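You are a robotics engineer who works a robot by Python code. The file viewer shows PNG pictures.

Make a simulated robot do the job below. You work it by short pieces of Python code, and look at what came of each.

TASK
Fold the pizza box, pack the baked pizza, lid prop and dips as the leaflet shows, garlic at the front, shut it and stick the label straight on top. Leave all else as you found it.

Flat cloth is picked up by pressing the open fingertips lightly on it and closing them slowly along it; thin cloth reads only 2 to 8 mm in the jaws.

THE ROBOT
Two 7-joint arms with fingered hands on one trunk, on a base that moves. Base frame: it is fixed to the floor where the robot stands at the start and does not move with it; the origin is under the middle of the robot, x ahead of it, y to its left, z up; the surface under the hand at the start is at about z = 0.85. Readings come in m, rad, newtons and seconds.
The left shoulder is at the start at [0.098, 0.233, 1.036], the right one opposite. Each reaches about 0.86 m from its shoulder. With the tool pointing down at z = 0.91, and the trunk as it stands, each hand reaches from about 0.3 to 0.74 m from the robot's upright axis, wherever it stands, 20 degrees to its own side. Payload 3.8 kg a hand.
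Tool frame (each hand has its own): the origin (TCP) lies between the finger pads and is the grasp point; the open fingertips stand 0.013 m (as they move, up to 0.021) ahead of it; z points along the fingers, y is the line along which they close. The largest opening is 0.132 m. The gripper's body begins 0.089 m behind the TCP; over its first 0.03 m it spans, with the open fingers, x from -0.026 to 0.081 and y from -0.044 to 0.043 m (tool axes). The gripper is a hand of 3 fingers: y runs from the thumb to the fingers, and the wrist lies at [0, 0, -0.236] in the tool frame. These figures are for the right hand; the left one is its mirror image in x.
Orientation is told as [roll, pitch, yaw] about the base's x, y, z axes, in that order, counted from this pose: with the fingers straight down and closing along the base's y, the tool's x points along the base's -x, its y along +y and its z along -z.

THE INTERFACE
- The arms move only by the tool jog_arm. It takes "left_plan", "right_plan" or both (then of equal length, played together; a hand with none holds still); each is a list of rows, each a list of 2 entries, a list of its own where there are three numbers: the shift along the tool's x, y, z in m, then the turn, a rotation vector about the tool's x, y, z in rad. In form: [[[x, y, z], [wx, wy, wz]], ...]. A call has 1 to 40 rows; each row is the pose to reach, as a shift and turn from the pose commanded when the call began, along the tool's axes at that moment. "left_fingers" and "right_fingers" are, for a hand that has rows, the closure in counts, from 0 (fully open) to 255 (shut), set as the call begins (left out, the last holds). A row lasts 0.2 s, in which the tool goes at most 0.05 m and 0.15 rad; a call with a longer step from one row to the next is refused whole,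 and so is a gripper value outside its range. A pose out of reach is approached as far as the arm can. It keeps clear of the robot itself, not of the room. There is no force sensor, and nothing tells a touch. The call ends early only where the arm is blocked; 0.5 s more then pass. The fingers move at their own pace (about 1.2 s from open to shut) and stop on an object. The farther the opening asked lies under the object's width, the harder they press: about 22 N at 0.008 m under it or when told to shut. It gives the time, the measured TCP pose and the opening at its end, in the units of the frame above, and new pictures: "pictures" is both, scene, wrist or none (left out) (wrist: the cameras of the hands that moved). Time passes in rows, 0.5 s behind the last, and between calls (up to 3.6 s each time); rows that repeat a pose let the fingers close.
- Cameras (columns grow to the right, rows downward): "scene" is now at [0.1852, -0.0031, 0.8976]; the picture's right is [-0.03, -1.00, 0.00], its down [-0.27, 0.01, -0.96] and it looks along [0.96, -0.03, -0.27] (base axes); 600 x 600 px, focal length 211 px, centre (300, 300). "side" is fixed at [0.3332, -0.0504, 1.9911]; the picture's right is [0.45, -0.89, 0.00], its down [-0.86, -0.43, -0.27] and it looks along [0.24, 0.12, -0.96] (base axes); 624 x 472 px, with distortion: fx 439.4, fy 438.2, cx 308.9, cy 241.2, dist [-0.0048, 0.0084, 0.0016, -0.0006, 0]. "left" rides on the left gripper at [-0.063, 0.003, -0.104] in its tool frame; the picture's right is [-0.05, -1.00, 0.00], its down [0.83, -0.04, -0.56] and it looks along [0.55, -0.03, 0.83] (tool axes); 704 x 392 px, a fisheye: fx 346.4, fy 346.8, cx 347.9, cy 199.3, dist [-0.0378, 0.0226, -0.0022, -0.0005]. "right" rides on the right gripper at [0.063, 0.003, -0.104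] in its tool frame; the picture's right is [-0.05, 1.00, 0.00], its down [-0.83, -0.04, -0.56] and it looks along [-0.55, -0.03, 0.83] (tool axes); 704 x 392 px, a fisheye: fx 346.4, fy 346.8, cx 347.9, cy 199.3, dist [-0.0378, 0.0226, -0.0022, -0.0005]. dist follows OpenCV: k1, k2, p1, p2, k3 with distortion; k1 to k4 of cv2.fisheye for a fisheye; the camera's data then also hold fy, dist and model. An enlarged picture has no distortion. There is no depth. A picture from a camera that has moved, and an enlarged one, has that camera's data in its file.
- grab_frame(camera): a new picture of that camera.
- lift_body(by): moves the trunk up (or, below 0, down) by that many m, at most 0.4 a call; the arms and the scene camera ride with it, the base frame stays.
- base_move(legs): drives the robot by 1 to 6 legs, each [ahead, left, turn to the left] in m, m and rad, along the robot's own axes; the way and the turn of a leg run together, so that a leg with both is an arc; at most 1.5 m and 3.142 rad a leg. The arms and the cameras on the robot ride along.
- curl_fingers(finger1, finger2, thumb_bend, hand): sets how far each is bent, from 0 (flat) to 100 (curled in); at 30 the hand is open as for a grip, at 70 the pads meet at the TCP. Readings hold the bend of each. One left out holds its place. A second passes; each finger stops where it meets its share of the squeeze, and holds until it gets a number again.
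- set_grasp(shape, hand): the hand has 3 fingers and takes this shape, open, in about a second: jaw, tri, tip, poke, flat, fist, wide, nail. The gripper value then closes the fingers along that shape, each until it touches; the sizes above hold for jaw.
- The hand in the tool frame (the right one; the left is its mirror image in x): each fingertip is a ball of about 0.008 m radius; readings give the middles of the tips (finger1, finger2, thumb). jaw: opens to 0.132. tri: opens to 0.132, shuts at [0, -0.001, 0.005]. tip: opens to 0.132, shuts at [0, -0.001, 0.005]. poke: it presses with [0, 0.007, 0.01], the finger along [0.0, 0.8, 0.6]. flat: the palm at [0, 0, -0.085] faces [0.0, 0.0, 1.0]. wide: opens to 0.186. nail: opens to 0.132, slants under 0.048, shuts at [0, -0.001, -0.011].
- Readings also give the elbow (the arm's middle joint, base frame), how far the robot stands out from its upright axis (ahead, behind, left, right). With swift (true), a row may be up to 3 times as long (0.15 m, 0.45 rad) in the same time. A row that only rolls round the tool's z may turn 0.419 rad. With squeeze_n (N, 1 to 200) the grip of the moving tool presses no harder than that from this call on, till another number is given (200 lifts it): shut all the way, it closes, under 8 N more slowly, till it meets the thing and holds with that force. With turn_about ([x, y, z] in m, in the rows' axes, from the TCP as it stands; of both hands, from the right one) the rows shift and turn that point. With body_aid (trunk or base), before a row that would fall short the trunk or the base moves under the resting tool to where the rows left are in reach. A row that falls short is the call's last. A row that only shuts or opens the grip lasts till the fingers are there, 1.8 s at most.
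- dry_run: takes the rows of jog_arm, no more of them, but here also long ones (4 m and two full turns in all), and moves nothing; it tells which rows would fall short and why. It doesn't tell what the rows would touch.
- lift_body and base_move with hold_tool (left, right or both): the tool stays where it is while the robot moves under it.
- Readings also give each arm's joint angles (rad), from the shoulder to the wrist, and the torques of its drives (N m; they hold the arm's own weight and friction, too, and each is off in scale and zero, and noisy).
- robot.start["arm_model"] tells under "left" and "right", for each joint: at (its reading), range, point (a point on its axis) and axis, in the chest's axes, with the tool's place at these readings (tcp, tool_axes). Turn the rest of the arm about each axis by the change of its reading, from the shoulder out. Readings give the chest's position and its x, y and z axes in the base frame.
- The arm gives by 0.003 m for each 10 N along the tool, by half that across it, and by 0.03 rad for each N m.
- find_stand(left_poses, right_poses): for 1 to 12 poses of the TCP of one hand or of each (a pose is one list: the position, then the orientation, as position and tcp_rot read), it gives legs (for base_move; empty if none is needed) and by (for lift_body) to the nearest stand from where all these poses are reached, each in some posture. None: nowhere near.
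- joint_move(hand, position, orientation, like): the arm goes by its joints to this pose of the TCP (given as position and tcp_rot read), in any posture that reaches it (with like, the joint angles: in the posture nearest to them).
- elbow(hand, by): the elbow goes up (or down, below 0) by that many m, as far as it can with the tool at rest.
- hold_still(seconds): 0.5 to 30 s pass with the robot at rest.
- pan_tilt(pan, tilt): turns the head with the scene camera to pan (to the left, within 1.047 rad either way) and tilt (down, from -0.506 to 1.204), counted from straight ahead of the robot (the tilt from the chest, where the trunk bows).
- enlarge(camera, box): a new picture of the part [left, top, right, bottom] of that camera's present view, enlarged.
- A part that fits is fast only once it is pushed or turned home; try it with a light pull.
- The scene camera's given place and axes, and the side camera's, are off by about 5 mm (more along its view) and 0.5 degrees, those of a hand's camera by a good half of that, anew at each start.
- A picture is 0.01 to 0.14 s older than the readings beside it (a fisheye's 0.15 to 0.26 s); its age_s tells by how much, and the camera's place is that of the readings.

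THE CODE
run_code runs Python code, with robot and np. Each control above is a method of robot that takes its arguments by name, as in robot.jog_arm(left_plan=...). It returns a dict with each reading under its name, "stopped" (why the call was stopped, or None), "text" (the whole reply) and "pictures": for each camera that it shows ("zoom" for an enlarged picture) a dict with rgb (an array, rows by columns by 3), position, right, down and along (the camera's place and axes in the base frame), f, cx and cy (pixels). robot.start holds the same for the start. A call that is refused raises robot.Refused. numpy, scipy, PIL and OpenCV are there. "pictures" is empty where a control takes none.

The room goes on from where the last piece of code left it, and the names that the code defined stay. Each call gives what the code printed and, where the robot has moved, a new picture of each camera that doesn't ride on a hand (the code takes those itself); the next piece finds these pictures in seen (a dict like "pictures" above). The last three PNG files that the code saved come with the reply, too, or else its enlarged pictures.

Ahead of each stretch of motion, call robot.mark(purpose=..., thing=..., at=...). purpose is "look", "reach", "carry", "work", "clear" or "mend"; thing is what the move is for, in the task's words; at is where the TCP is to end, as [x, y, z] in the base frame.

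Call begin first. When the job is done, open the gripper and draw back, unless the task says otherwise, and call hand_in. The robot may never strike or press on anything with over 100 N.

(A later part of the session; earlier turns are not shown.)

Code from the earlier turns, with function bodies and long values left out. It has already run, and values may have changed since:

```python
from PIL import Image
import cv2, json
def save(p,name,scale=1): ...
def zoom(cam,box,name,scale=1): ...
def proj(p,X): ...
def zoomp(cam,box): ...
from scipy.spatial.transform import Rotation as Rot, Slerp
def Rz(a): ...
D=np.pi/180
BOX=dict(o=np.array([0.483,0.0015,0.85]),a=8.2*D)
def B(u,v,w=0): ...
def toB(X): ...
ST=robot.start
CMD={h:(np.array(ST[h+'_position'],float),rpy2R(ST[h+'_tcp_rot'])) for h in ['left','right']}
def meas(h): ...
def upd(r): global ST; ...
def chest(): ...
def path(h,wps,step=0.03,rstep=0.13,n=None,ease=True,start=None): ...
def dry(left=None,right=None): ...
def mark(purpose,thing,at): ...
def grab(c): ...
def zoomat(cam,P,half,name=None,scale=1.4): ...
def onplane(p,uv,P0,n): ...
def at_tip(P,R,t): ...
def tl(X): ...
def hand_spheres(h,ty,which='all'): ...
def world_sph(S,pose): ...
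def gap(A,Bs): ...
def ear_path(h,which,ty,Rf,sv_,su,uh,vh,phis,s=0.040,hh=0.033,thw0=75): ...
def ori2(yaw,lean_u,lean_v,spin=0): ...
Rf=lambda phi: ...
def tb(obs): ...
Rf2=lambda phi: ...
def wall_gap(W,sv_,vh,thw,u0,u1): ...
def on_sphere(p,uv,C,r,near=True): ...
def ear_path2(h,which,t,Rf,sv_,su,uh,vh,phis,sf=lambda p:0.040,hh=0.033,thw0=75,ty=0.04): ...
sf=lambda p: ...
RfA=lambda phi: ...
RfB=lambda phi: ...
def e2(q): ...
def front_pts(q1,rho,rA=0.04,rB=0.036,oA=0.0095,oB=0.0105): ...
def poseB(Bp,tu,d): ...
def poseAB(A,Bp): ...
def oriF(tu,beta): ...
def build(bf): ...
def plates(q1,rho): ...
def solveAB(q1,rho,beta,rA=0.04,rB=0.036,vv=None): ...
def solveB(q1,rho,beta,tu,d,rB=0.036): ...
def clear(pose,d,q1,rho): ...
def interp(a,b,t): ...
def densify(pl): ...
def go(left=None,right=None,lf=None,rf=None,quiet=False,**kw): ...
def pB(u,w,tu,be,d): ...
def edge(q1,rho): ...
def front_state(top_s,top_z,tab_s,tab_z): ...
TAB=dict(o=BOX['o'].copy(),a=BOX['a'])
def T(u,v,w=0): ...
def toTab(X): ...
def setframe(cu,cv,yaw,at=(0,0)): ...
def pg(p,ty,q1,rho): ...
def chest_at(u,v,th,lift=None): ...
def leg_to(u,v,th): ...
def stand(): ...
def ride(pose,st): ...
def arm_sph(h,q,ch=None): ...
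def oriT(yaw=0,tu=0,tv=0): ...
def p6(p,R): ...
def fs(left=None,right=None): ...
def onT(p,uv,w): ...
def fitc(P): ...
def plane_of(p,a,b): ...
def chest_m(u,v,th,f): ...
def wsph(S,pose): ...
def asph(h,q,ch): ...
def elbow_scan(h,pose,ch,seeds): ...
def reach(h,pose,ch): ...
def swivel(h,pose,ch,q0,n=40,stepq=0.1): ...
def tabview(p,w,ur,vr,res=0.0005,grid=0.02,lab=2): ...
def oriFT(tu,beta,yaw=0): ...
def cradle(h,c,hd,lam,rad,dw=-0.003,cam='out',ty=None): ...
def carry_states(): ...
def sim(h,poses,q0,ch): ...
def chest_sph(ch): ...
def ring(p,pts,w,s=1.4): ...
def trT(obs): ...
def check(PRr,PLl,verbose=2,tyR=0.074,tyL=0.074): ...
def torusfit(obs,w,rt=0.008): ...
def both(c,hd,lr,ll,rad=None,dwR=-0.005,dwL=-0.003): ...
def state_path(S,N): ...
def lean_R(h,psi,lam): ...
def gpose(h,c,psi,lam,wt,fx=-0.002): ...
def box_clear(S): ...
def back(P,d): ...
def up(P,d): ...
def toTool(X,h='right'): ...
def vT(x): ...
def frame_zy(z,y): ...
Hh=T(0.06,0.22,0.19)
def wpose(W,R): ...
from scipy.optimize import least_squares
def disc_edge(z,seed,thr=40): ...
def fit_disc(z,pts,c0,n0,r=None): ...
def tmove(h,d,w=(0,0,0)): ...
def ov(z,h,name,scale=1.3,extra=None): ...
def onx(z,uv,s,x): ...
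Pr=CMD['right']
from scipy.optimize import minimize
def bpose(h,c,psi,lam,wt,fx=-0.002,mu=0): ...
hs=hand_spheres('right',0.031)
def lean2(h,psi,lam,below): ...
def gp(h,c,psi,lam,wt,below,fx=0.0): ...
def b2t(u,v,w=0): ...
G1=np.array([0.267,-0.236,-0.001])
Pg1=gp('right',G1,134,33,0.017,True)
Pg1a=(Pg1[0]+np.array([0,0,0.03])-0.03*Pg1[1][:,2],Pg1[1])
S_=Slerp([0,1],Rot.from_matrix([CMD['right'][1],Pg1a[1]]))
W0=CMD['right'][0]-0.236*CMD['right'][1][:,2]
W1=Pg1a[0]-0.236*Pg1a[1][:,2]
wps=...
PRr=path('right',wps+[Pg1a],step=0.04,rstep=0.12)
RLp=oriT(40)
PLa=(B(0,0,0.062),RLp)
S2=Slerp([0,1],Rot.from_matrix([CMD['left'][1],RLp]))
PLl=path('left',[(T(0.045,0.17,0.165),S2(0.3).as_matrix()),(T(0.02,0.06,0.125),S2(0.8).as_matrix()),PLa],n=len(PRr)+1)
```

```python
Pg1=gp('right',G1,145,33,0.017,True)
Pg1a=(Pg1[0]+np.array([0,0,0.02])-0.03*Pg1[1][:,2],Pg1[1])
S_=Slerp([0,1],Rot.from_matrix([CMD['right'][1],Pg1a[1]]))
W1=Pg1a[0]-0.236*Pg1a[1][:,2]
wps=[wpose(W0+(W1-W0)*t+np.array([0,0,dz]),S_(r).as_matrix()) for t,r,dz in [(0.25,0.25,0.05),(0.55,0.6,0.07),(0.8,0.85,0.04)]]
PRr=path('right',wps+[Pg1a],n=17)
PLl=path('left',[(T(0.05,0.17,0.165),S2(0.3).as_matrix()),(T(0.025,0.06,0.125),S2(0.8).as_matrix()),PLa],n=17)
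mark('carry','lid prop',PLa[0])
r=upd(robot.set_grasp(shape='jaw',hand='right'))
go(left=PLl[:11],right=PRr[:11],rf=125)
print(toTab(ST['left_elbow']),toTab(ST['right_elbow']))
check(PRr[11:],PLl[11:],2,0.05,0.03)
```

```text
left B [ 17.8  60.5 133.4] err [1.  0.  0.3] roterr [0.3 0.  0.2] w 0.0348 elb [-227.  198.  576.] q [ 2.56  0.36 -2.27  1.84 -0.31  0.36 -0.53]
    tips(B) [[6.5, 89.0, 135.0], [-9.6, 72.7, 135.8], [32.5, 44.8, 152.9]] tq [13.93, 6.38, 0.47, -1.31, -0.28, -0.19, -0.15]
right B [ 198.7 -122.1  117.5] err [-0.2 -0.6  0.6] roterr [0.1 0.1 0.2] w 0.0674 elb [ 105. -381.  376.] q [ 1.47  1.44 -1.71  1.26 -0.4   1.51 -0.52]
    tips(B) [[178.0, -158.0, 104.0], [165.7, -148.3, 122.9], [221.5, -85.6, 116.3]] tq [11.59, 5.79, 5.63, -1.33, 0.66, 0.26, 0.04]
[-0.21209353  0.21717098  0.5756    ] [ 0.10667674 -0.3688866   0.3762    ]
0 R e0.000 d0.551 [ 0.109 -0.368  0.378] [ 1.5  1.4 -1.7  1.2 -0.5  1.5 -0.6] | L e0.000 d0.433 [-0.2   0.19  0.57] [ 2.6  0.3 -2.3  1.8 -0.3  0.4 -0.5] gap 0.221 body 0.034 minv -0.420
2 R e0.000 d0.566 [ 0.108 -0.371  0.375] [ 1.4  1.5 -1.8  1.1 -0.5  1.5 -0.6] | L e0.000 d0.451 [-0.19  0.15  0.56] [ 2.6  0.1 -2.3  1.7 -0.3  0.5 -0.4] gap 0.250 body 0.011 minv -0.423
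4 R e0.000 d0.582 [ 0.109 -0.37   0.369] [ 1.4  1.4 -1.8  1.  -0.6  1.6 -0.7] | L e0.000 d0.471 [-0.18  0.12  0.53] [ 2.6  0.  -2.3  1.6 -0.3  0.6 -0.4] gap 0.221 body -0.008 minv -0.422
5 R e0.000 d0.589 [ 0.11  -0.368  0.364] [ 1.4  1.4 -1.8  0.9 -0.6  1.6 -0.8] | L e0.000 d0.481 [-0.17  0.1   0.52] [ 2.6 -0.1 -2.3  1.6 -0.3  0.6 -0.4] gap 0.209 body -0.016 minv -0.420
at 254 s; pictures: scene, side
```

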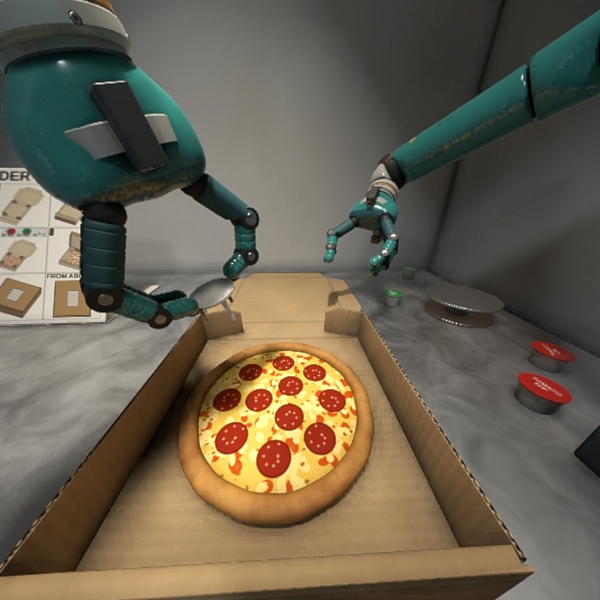

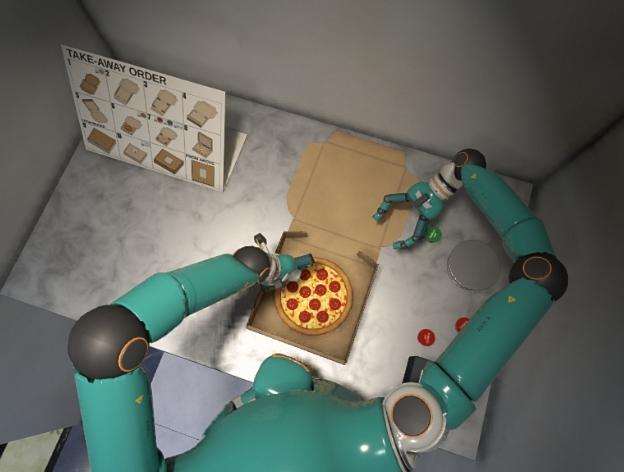

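```python
print(np.round(chest_sph(chest()),3))
r=dry(left=PLl[11:],right=PRr[11:])
go(left=PLl[11:],right=PRr[11:])
print(toTab(ST['left_elbow']),toTab(ST['right_elbow']))
zH=zoomat('scene',B(0,0,0.03),70,'a.png',1.6)
zL=zoom('left',[130,20,570,330],'b.png',1.3)
pR=grab('right');save(pR,'c.png',1.6)
```

```text
[[-0.259 -0.092  0.219  0.13 ]
 [-0.246 -0.083  0.318  0.13 ]
 [-0.236 -0.076  0.397  0.13 ]
 [-0.303 -0.025  0.219  0.13 ]
 [-0.29  -0.017  0.318  0.13 ]
 [-0.28  -0.01   0.397  0.13 ]
 [-0.347  0.042  0.219  0.13 ]
 [-0.334  0.05   0.318  0.13 ]
 [-0.324  0.057  0.397  0.13 ]]
dry: every row is in reach
left B [ 0.4 -0.1 62.1] err [ 0.4 -0.1  0.1] roterr [-0.  -0.2 -0.3] w 0.0342 elb [-182.   82.  518.] q [ 2.58 -0.06 -2.27  1.56 -0.25  0.64 -0.39]
    tips(B) [[-7.2, 27.5, 72.7], [-25.3, 11.0, 71.8], [18.1, -19.9, 73.7]] tq [12.31, 10.65, -0.82, -0.93, -0.43, -0.13, -0.23]
right B [ 277.9 -257.4   65.4] err [ 0.1 -2.4  0.5] roterr [0.2 0.1 0.1] w 0.0674 elb [ 109. -381.  365.] q [ 1.4   1.43 -1.78  0.92 -0.62  1.57 -0.79]
    tips(B) [[261.3, -296.2, 54.6], [244.7, -283.9, 67.8], [300.0, -220.6, 62.6]] tq [11.18, 7.68, 4.56, -2.2, 0.28, 0.25, -0.01]
[-0.16954108  0.10020595  0.5178    ] [ 0.11080613 -0.36897649  0.3646    ]
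at 255 s; pictures: scene, side, a.png, b.png, c.png
```

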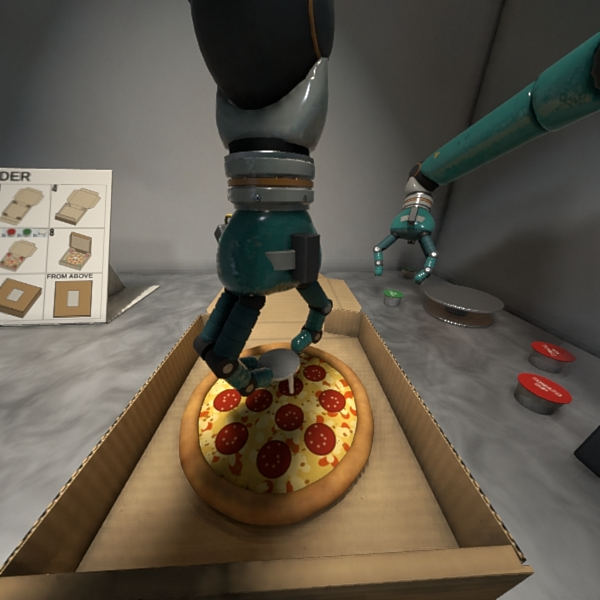

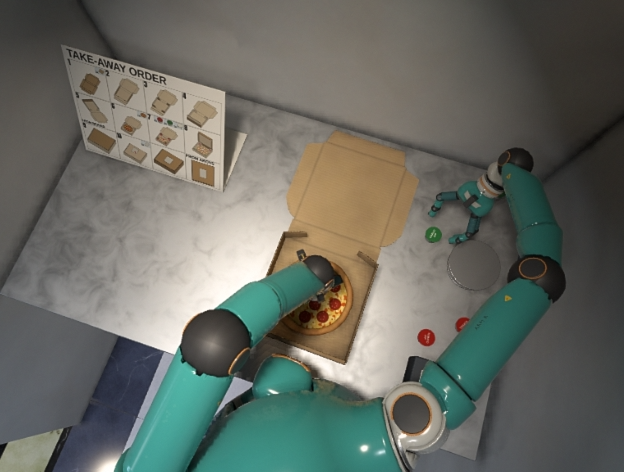

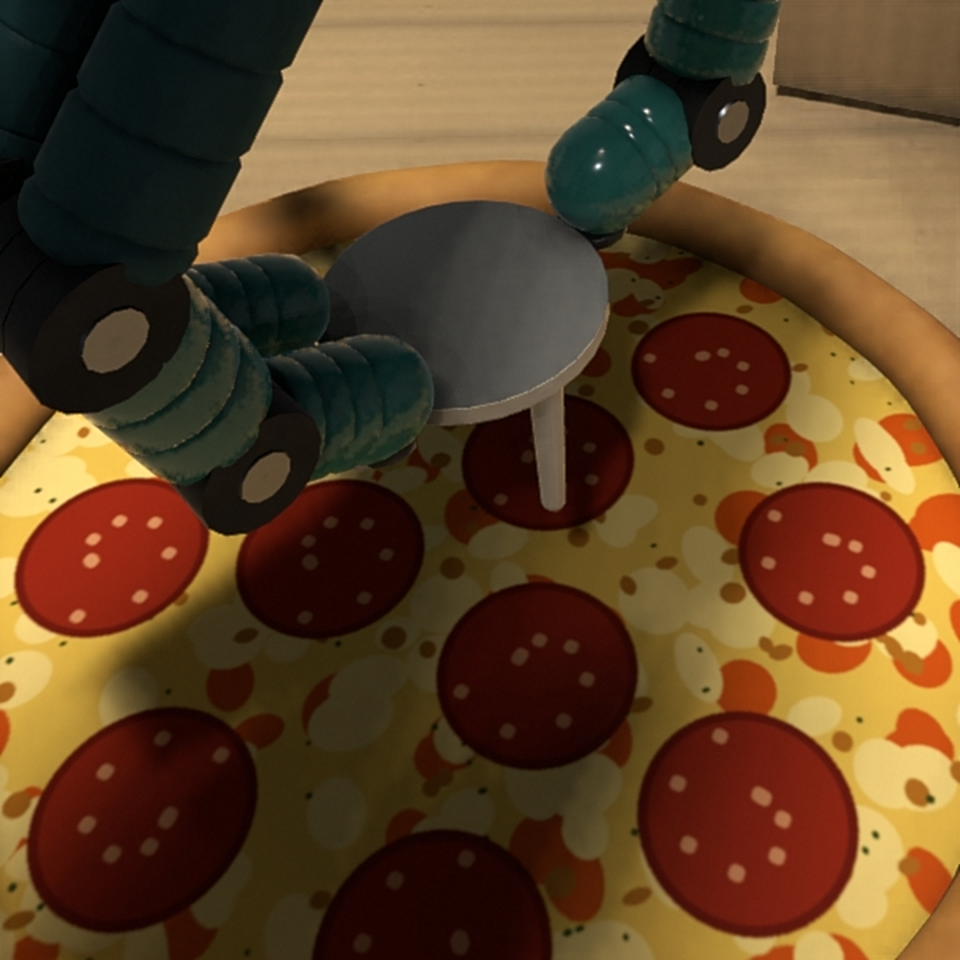

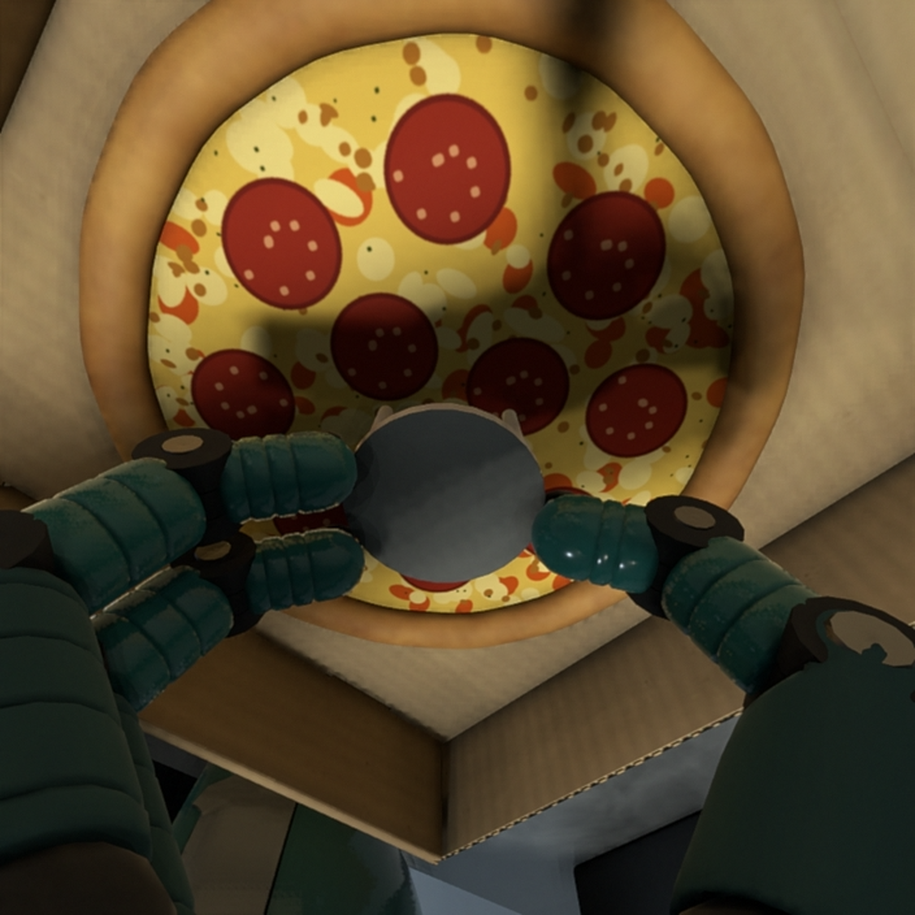

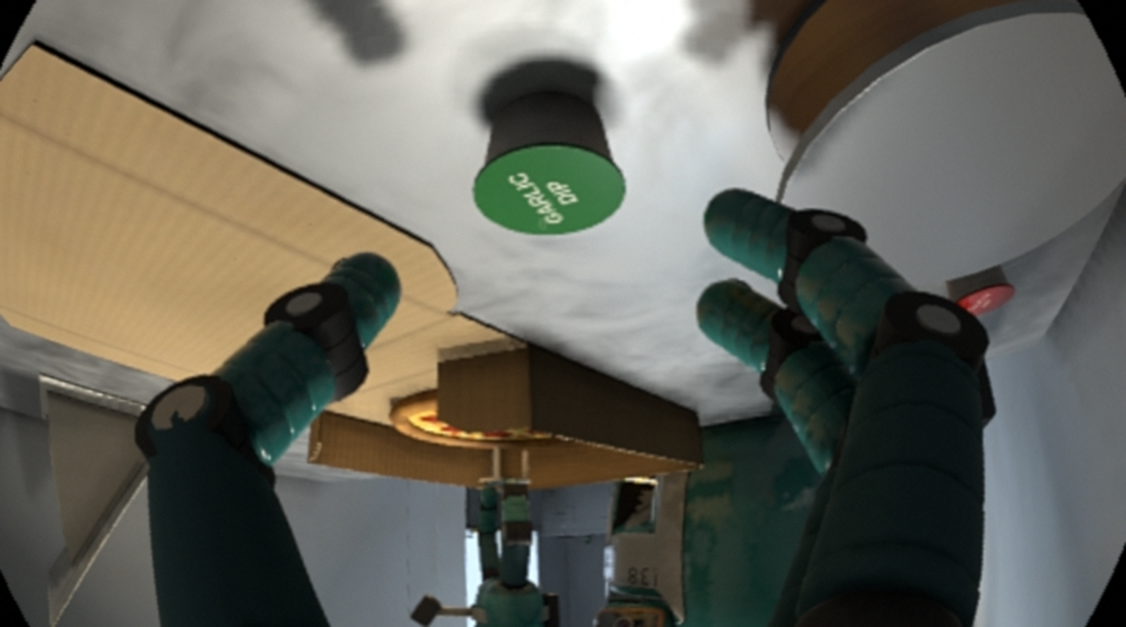

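```python
zR2=zoomat('right',B(0,0,0.03),40,'a.png',1.4)
zR=zoomat('right',T(0.267,-0.236,0.012),90,'b.png',1.4)
zS=zoomat('side',T(0.267,-0.236,0.024),20,'c.png',1.4)
def col_blob(z,kind):
    im=z['rgb'].astype(float);r,g,b=im[...,0],im[...,1],im[...,2]
    m=((g>1.35*r)&(g>1.35*b)&(g>35)) if kind=='g' else ((r>1.7*g)&(r>1.7*b)&(r>45))
    m=cv2.morphologyEx(m.astype(np.uint8),cv2.MORPH_OPEN,np.ones((3,3)))
    cs,_=cv2.findContours(m,cv2.RETR_EXTERNAL,cv2.CHAIN_APPROX_NONE)
    return sorted(cs,key=cv2.contourArea,reverse=True)
def dip_fit(z,kind,w,near=None):
    cs=[c for c in col_blob(z,kind) if cv2.contourArea(c)>150]
    if near is not None:
        q=proj(z,near)[0];cs=sorted(cs,key=lambda c:np.linalg.norm(c[:,0].mean(0)-q))
    c=cs[0][:,0].astype(float);P=np.array([onT(z,uv,w)[:2] for uv in c[::3]])
    s=least_squares(lambda x:np.linalg.norm(P-x[:2],axis=1)-x[2],np.r_[P.mean(0),0.022],loss='cauchy',f_scale=0.0003)
    return s.x.round(4)
zH2=zoomat('scene',T(0.267,-0.236,0.012),22)
for nm,z in [('right',zR),('side',zS),('head',zH2)]:
    print(nm,[dip_fit(z,'g',w,T(0.267,-0.236,0.023)) for w in (0.022,0.024)])
```

```text
right [array([ 0.2632, -0.2332,  0.0225]), array([ 0.2654, -0.2348,  0.0221])]
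side [array([ 0.2692, -0.2376,  0.0215]), array([ 0.2684, -0.2373,  0.0215])]
head [array([ 0.2664, -0.2316,  0.0224]), array([ 0.2621, -0.2292,  0.0221])]
at 255 s; pictures: a.png, b.png, c.png
```

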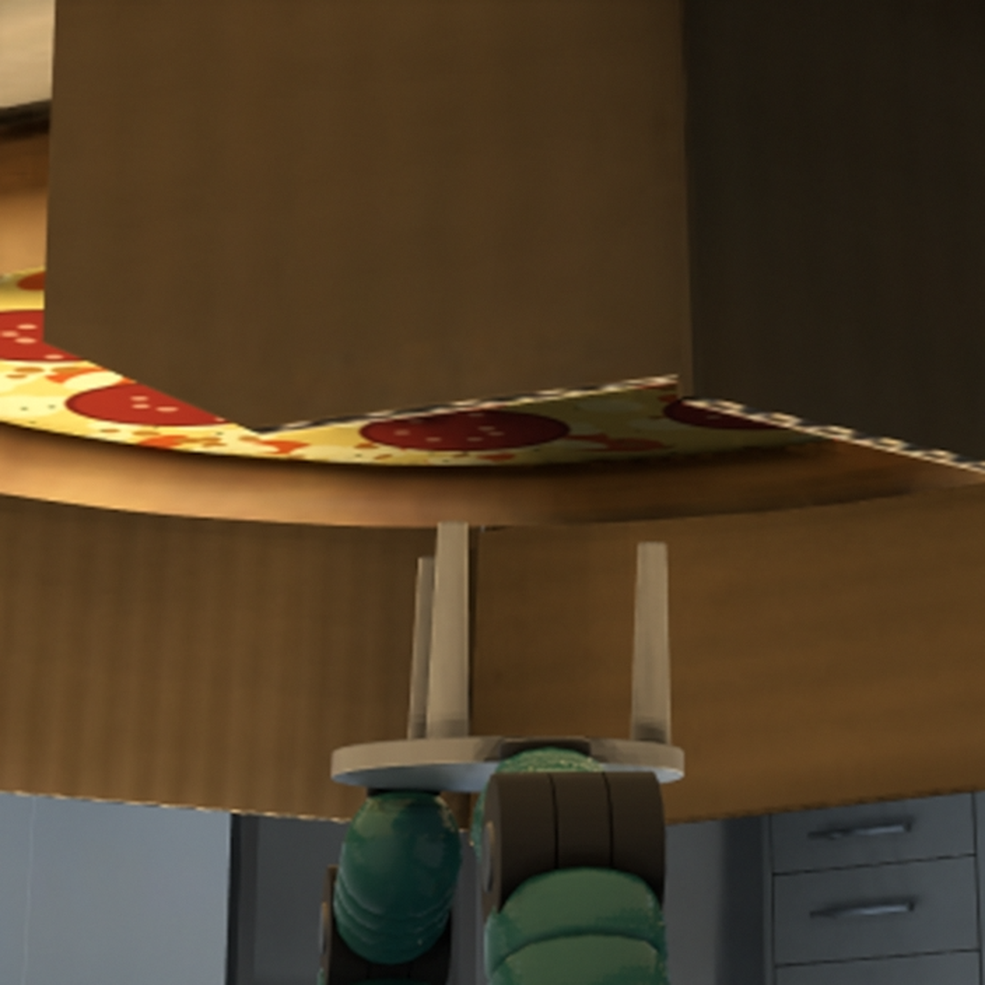

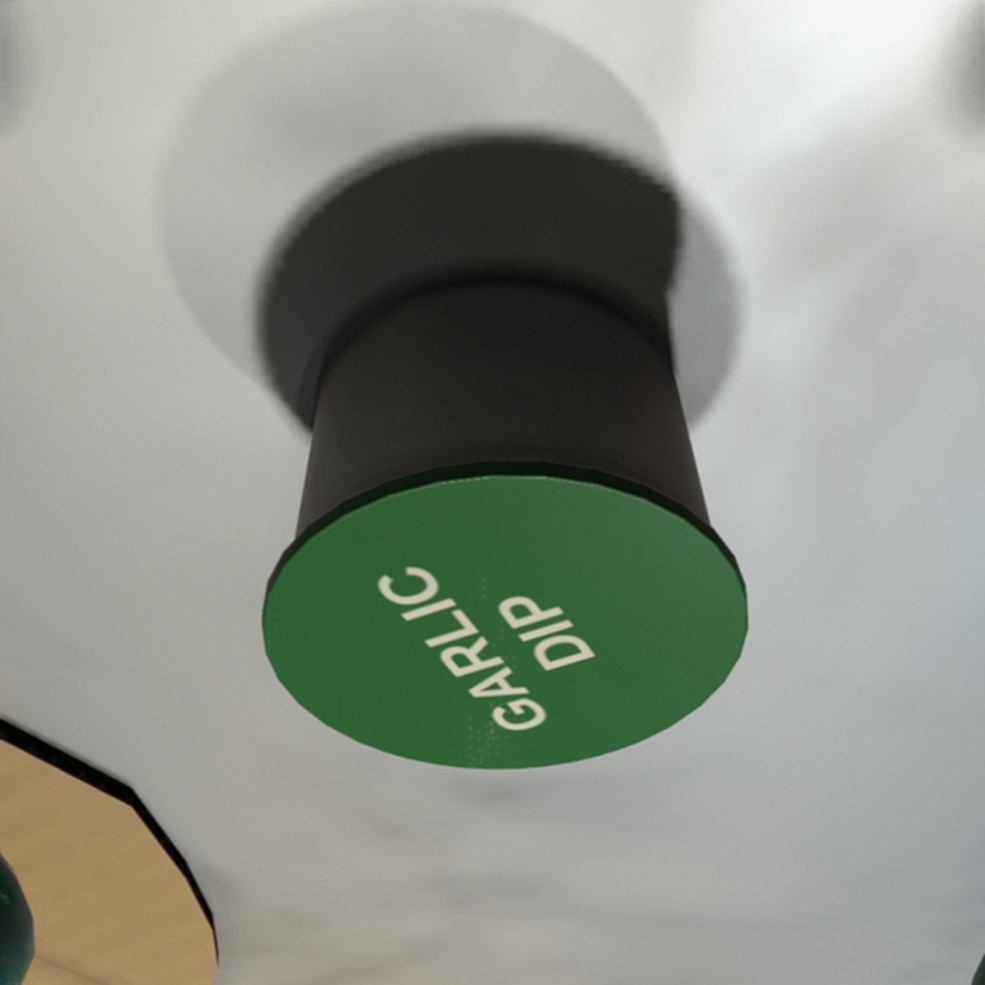

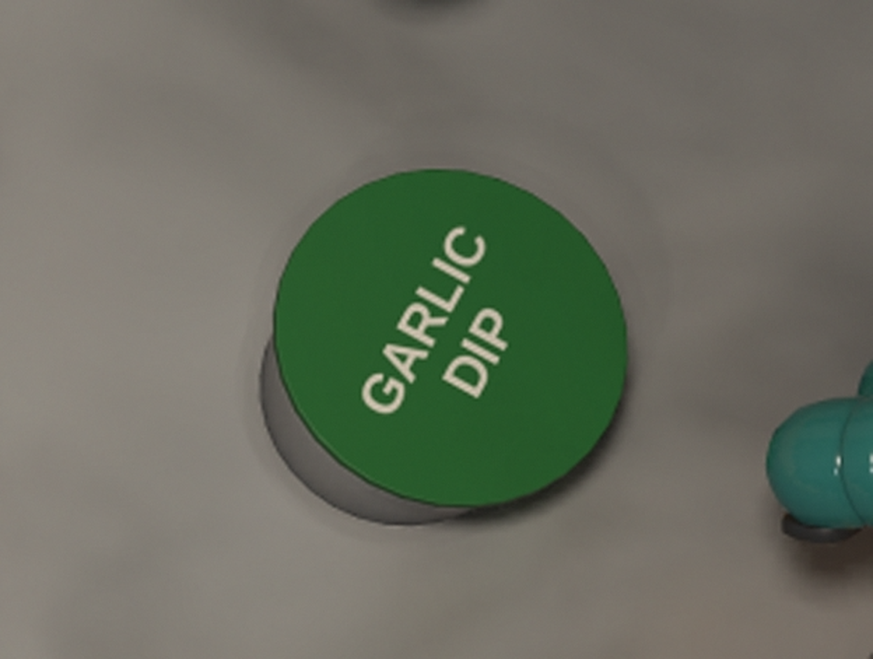

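```python
def cyl_clear(S,c,r,top):
    dr=np.hypot(S[:,0]-c[0],S[:,1]-c[1])-r;dz=S[:,2]-top
    return (np.where((dr>0)&(dz>0),np.hypot(dr,dz),np.maximum(dr,dz))-S[:,3]).min()
zP=zoomat('side',T(0.215,-0.353,0.036),45,'a.png',1.4)
G1=np.array([0.2662,-0.236,-0.001])
for psi in (145,135,125,115):
    for ty in (0.042,0.036):
        S=wsph(hand_spheres('right',ty),gp('right',G1,psi,33,0.017,True));print(psi,ty,round(cyl_clear(S,(0.215,-0.353),0.07,0.036),4),round((S[:,2]-S[:,3]).min(),4))
pts=proj(zP,np.array([T(0.215+0.07*np.cos(a),-0.353+0.07*np.sin(a),0.036) for a in np.arange(0,360,10)*D]))
im=np.ascontiguousarray(cv2.resize(zP['rgb'],None,fx=1.4,fy=1.4))
for x,y in pts*1.4: cv2.circle(im,(int(x),int(y)),2,(255,255,0),-1)
Image.fromarray(im).save('a.png')
```

```text
145 0.042 -0.0079 -0.0
145 0.036 -0.0048 -0.0
135 0.042 -0.0107 -0.0
135 0.036 -0.0088 -0.0
125 0.042 -0.011 -0.0
125 0.036 -0.0088 -0.0
115 0.042 -0.008 -0.0
115 0.036 -0.0084 -0.0
at 255 s; pictures: a.png
```

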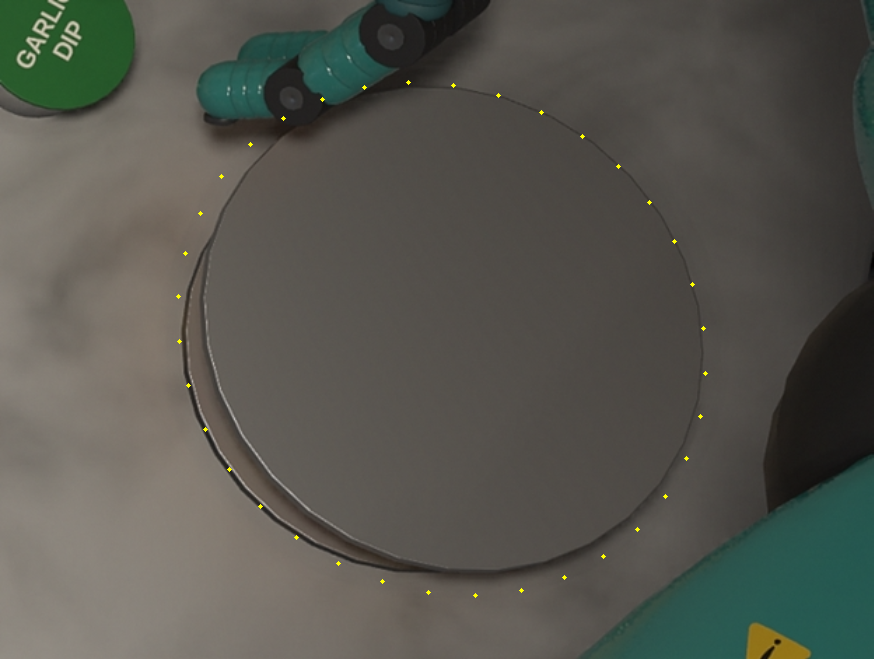

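```python
c,r_,e=ring(zP,[(430,86),(560,120),(660,215),(702,340),(680,450),(600,540),(490,572),(370,545),(270,470),(207,330),(225,210),(280,135)],0.036,1.4);print(c,r_)
PED=(c-[0.002,0],r_)
for psi in (145,155,160,165,170):
    for ty in (0.042,0.036):
        P=gp('right',G1,psi,32,0.018,True)
        S=wsph(hand_spheres('right',ty),P);print(psi,ty,round(cyl_clear(S,PED[0],PED[1],0.036),4),round((S[:,2]-S[:,3]).min(),4),round(reach('right',P,chest())[0],3))
```

```text
[ 0.21894234 -0.35540553] 0.06616201607849345
145 0.042 -0.0033 0.0012 0.58
145 0.036 -0.0001 0.0012 0.58
155 0.042 0.0026 0.0012 0.588
155 0.036 0.0058 0.0012 0.588
160 0.042 0.004 0.0012 0.591
160 0.036 0.0084 0.0012 0.591
165 0.042 0.0046 0.0012 0.594
165 0.036 0.0094 0.0012 0.594
170 0.042 0.0055 0.0012 0.595
170 0.036 0.0103 0.0012 0.595
at 255 s; pictures: none, as the robot has not moved
```

```python
Pg1=gp('right',G1+[0,0.002,0],160,32,0.018,True)
PLd=(B(0,0,0.0368),RLp)
mark('carry','lid prop',PLd[0])
PRr=path('right',[(Pg1[0]+np.array([0,0,0.022])-0.006*Pg1[1][:,2],Pg1[1]),Pg1],n=7)
PLl=path('left',[(B(0,0,0.042),RLp),PLd],n=7)
tqL=np.array(ST['left_joint torques'])
go(left=PLl,right=PRr,rf=143)
print(np.array(ST['left_joint torques'])-tqL, toTab(ST['right_elbow']))
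zH=zoomat('scene',B(0,0,0.025),45,'a.png',1.6)
zR=zoom('right',[200,90,500,330],'b.png',1.3);ov(zR,'right','b.png')
print([dip_fit(zR,'g',w,T(0.267,-0.236,0.023)) for w in (0.022,0.024)], toTab(meas('right')[0]+0.0045*meas('right')[1][:,2]))
```

```text
left B [ 1.3 -0.4 37.4] err [ 1.3 -0.4  0.6] roterr [-0.  -0.2 -0.3] w 0.0342 elb [-172.   81.  503.] q [ 2.54 -0.1  -2.29  1.54 -0.26  0.6  -0.38]
    tips(B) [[-6.3, 27.2, 48.0], [-24.4, 10.7, 47.1], [19.1, -20.2, 49.0]] tq [12.32, 10.31, -0.71, -0.83, -0.4, 0.0, -0.22]
right B [ 264.  -243.8   21.5] err [ 0.5 -0.4  0.7] roterr [ 0.2  0.3 -0. ] w 0.0576 elb [ 120. -358.  341.] q [ 1.36  1.33 -1.77  0.92 -0.72  1.56 -0.97]
    tips(B) [[259.3, -281.5, 11.0], [239.9, -275.7, 23.9], [273.9, -207.0, 17.9]] tq [11.87, 8.61, 4.15, -2.14, 0.25, 0.36, 0.05]
[ 0.01 -0.34  0.11  0.1   0.03  0.13  0.01] [ 0.12210551 -0.34595272  0.3411    ]
[array([ 0.2577, -0.2326,  0.0236]), array([ 0.2618, -0.2342,  0.0227])] [ 0.26663761 -0.23442499  0.01769696]
at 258 s; pictures: scene, side, a.png, b.png
```

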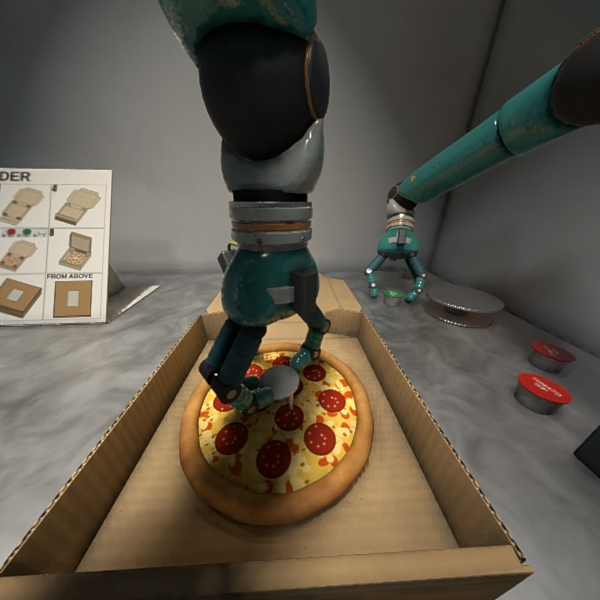

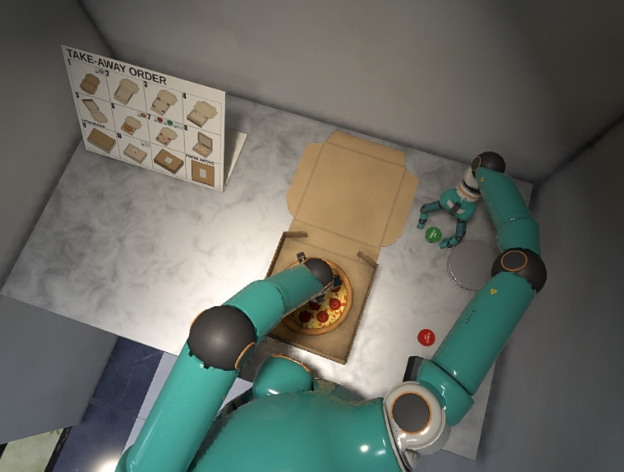

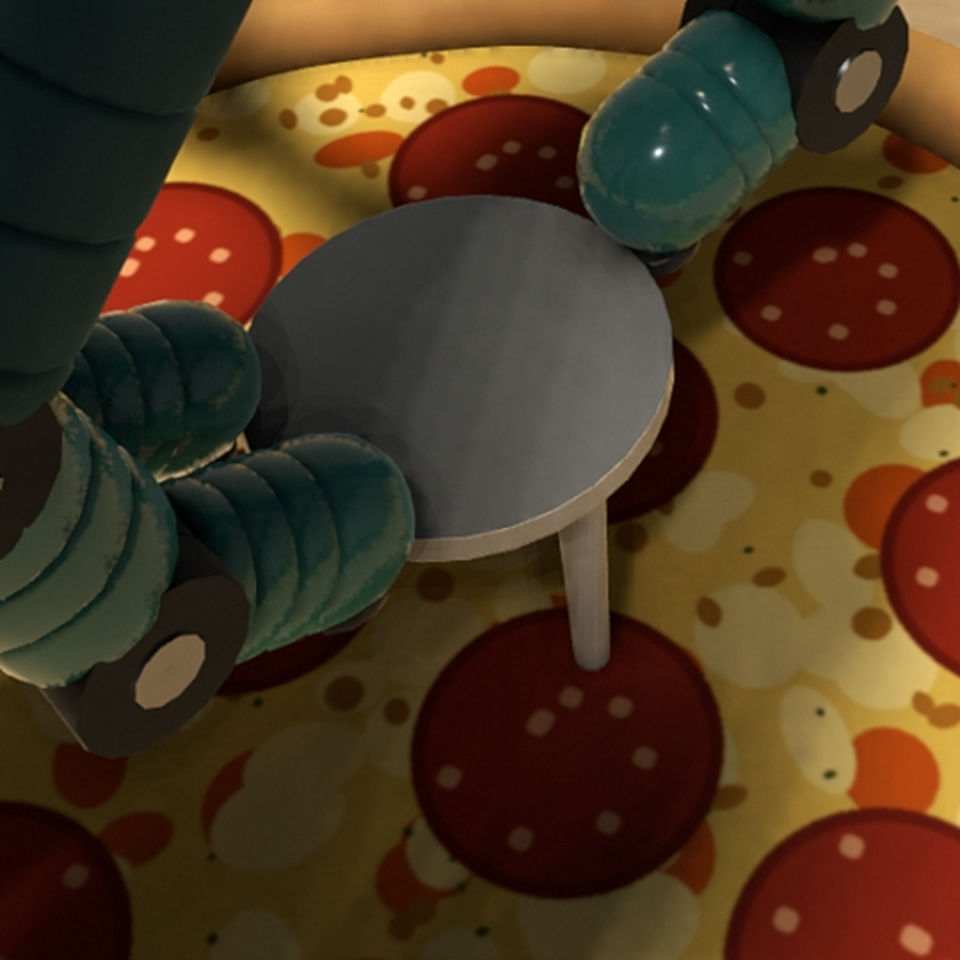

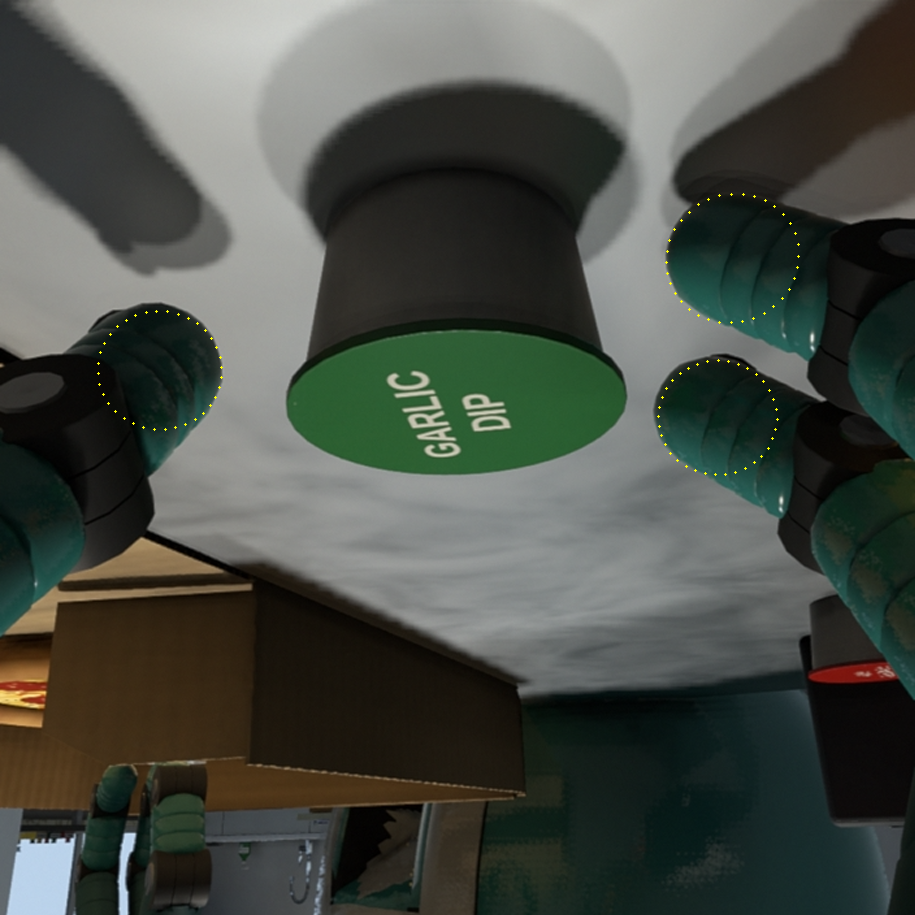

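```python
PLd=(B(-0.0005,0,0.0355),RLp)
Pg1=(Pg1[0]+vT([-0.0004,-0.001,0]),Pg1[1])
go(left=[PLd]*3,right=[Pg1]*3,rf=255,squeeze_n=5)
print(np.array(ST['left_joint torques'])-tqL,ST['right_fingertips'])
zR=zoom('right',[200,90,500,330],'b.png',1.3)
mark('clear','lid prop',up(PLd,0.035)[0])
go(left=[PLd,PLd,up(PLd,0.004),up(PLd,0.016),up(PLd,0.035)],right=[Pg1,up(Pg1,0.003),up(Pg1,0.008),up(Pg1,0.016),up(Pg1,0.025)],lf=140)
print(ST['right_fingertips'])
zH=zoomat('scene',B(0,0,0.025),55,'a.png',1.6)
zR=zoom('right',[200,90,500,330],'c.png',1.3)
```

```text
left B [-1.2 -0.  35.6] err [-0.7 -0.   0.1] roterr [-0.  -0.2 -0.3] w 0.0342 elb [-172.   81.  503.] q [ 2.54 -0.1  -2.29  1.55 -0.26  0.59 -0.38]
    tips(B) [[-9.2, 26.9, 45.6], [-26.9, 11.1, 45.3], [16.5, -19.8, 47.2]] tq [12.64, 9.64, -1.06, -0.92, -0.39, -0.03, -0.23]
right B [ 263.9 -245.    21.4] err [ 0.8 -0.6  0.6] roterr [ 0.2  0.3 -0.1] w 0.0327 elb [ 116. -358.  342.] q [ 1.36  1.33 -1.77  0.92 -0.72  1.56 -0.97]
    tips(B) [[263.1, -269.8, 10.2], [242.9, -266.2, 22.8], [269.8, -219.3, 17.7]] tq [11.99, 8.52, 4.17, -2.07, 0.25, 0.35, 0.04]
[ 0.33 -1.01 -0.24  0.01  0.04  0.1   0.  ] [[0.012, 0.0238, 0.0056], [-0.0119, 0.0268, 0.0058], [-0.0003, -0.0262, 0.0046]]
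left B [-0.6  0.1 71. ] err [-0.1  0.1  0.5] roterr [-0.1 -0.2 -0.3] w 0.0596 elb [-187.   84.  528.] q [ 2.61 -0.05 -2.26  1.57 -0.23  0.65 -0.4 ]
    tips(B) [[-17.0, 36.3, 74.0], [-34.4, 21.1, 73.9], [24.9, -29.2, 75.3]] tq [12.42, 9.82, -0.86, -1.6, -0.4, 0.11, -0.18]
right B [ 262.9 -245.5   46.1] err [-0.3 -1.1  0.3] roterr [ 0.3  0.1 -0.1] w 0.0327 elb [ 116. -365.  359.] q [ 1.44  1.37 -1.82  0.97 -0.71  1.58 -0.95]
    tips(B) [[262.4, -269.8, 36.1], [242.6, -265.0, 48.3], [268.9, -220.7, 42.5]] tq [11.23, 6.71, 4.61, -2.62, 0.3, 0.44, -0.04]
[[0.0115, 0.0232, 0.0045], [-0.0122, 0.025, 0.0049], [0.0, -0.0254, 0.0044]]
at 261 s; pictures: scene, side, b.png, a.png, c.png
```

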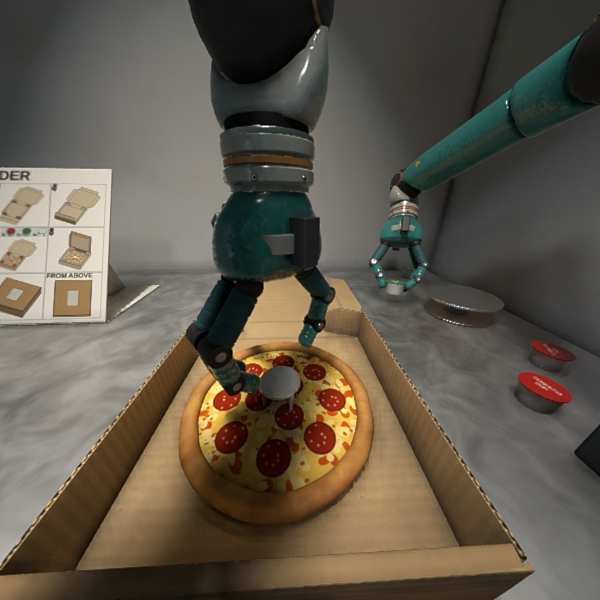

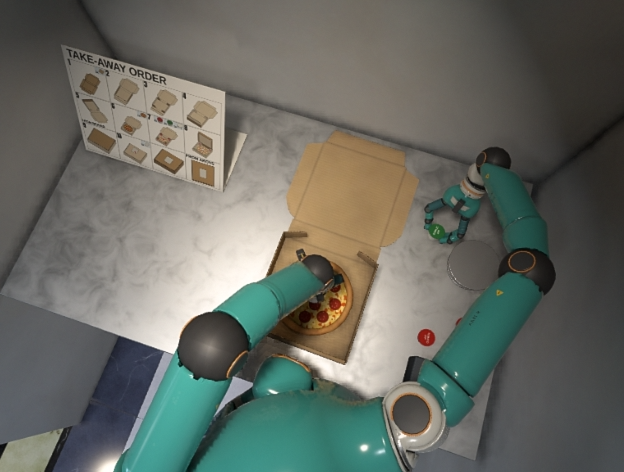

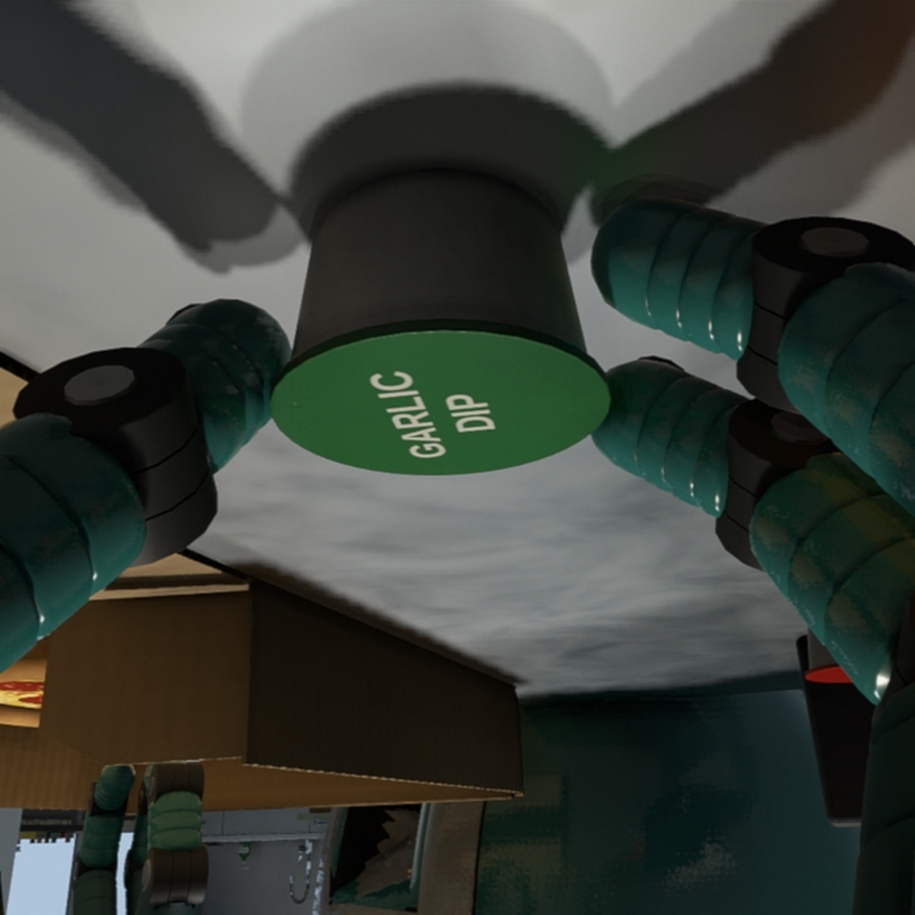

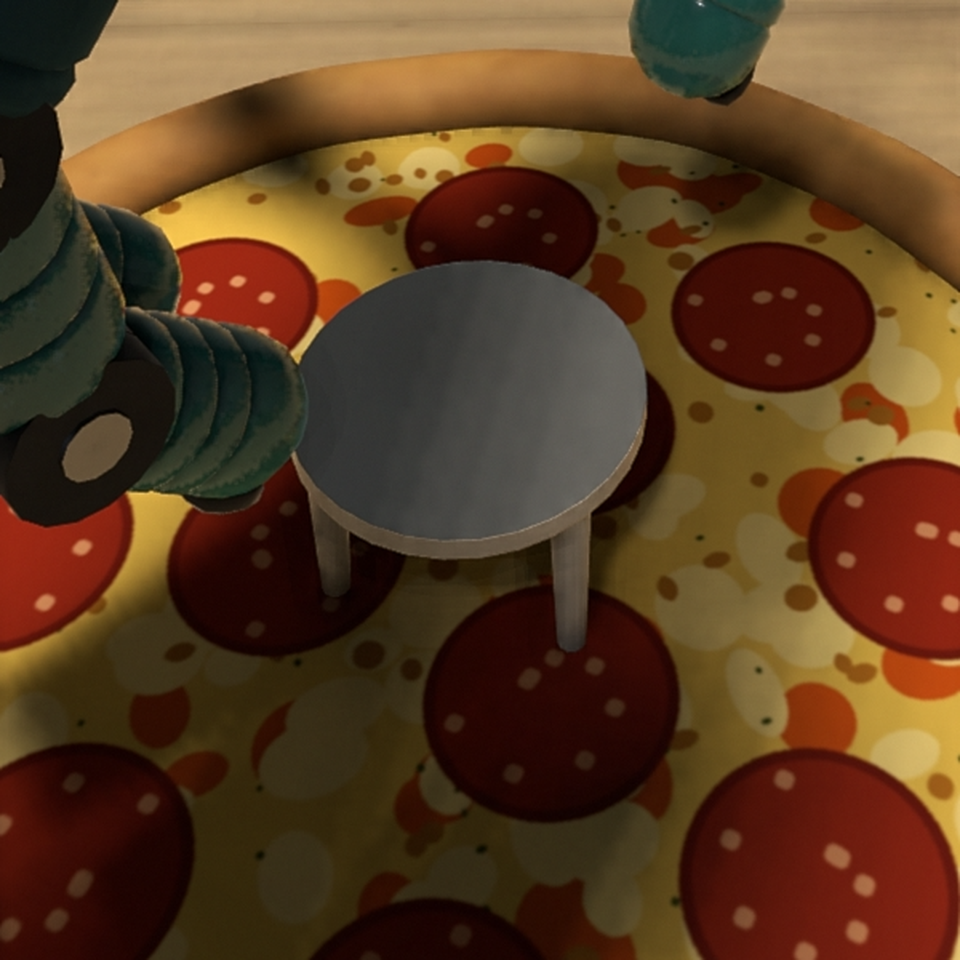

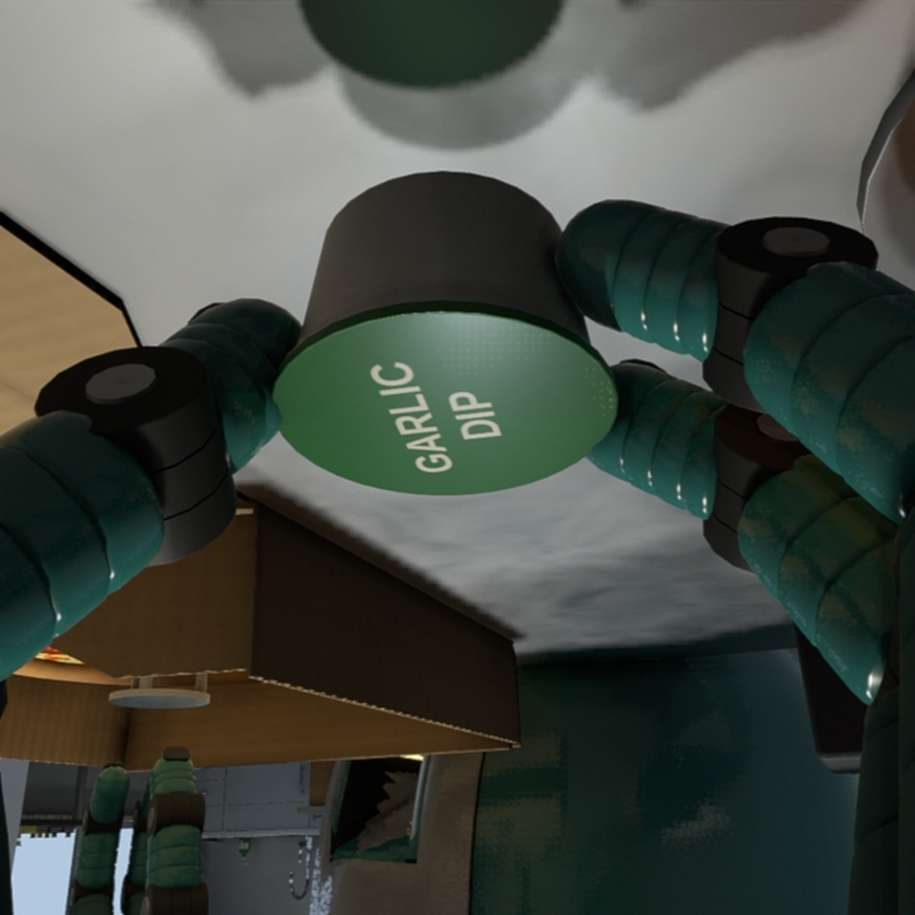

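```python
def dip_pose(h,kind,z=None,r=0.0222):
    z=z or zoomp(h,[200,90,500,330])
    cs=[c for c in col_blob(z,kind) if cv2.contourArea(c)>2000]
    p,R=meas(h);q=proj(z,p)[0];c=sorted(cs,key=lambda c:np.linalg.norm(c[:,0].mean(0)-q))[0]
    hull=cv2.convexHull(c)[:,0].astype(float)
    e1=R[:,0];e2=R[:,1];n0=np.array([0,0,1.])
    def res(x):
        n=n0+x[3]*np.array([1,0,0])+x[4]*np.array([0,1,0]);n=n/np.linalg.norm(n)
        return [np.linalg.norm(onplane(z,uv,x[:3],n)-x[:3])-r for uv in hull]
    s=least_squares(res,np.r_[p+[0,0,0.003],0,0],loss='soft_l1',f_scale=0.0002)
    n=n0+s.x[3]*np.array([1,0,0])+s.x[4]*np.array([0,1,0]);n/=np.linalg.norm(n)
    ct,nt=R.T@(s.x[:3]-p),R.T@n
    print('lid centre(tool)',ct.round(4),'normal(tool)',nt.round(3),'lean %.1f side %.1f'%(np.arctan2(nt[0],-nt[2])/D,np.arcsin(nt[1])/D),'world tilt',(Rz(-BOX['a'])@n/D).round(1)[:2],'B',toB(s.x[:3]).round(4),'res %.5f'%np.median(np.abs(s.fun)))
    return ct,nt,z
ct,nt,_=dip_pose('right','g',zR)
```

```text
lid centre(tool) [-0.0025  0.0006 -0.0036] normal(tool) [-0.423 -0.019 -0.906] lean -25.0 side -1.1 world tilt [ 7.1 -1.5] B [ 0.2625 -0.246   0.0505] res 0.00006
at 261 s; pictures: none, as the robot has not moved
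```

```python
def place_pose(h,c,psi,lam,below,ct,nt,dw=0.0):
    """dip's foot centre at BOX c, lowest foot edge dw above the floor (w=0.002)"""
    R=Rz(BOX['a']-TAB['a'])@lean2(h,psi,lam,below);foot=ct-0.024*nt;n=R@nt
    return (B(c[0],c[1],0.002+dw+0.017*np.hypot(n[0],n[1]))-R@foot,R)
def opt_place(h,sx,sy,psi0,lam,below,ct,nt,ty=0.031,cl=0.0015,back_wall=False):
    hs=hand_spheres(h,ty)
    def con(x):
        S=world_sph(hs,place_pose(h,(sx*x[0]/1000,sy*x[1]/1000),x[2],lam,below,ct,nt,0.001))
        return (np.array(box_clear(S))-cl)*1000
    s=minimize(lambda x:(x[0]-98)**2+(x[1]-98)**2,[85,85,psi0],constraints=[dict(type='ineq',fun=con)],method='SLSQP',options=dict(eps=0.05))
    return s.x.round(1),(con(s.x)+cl*1000).round(1)
for lam in (25,28,31,34):
    print(lam,opt_place('right',-1,1,137,lam,True,ct,nt))
```

```text
25 (array([ 86.6,  87.5, 138.7]), array([1.5, 1.5, 2.6]))
28 (array([ 88.2,  89.9, 137.9]), array([1.5, 1.5, 4.8]))
31 (array([ 89.6,  92. , 137.5]), array([1.5, 1.5, 6.4]))
34 (array([ 90.2,  93.9, 136.2]), array([1.5, 1.5, 7.8]))
at 261 s; pictures: none, as the robot has not moved
```

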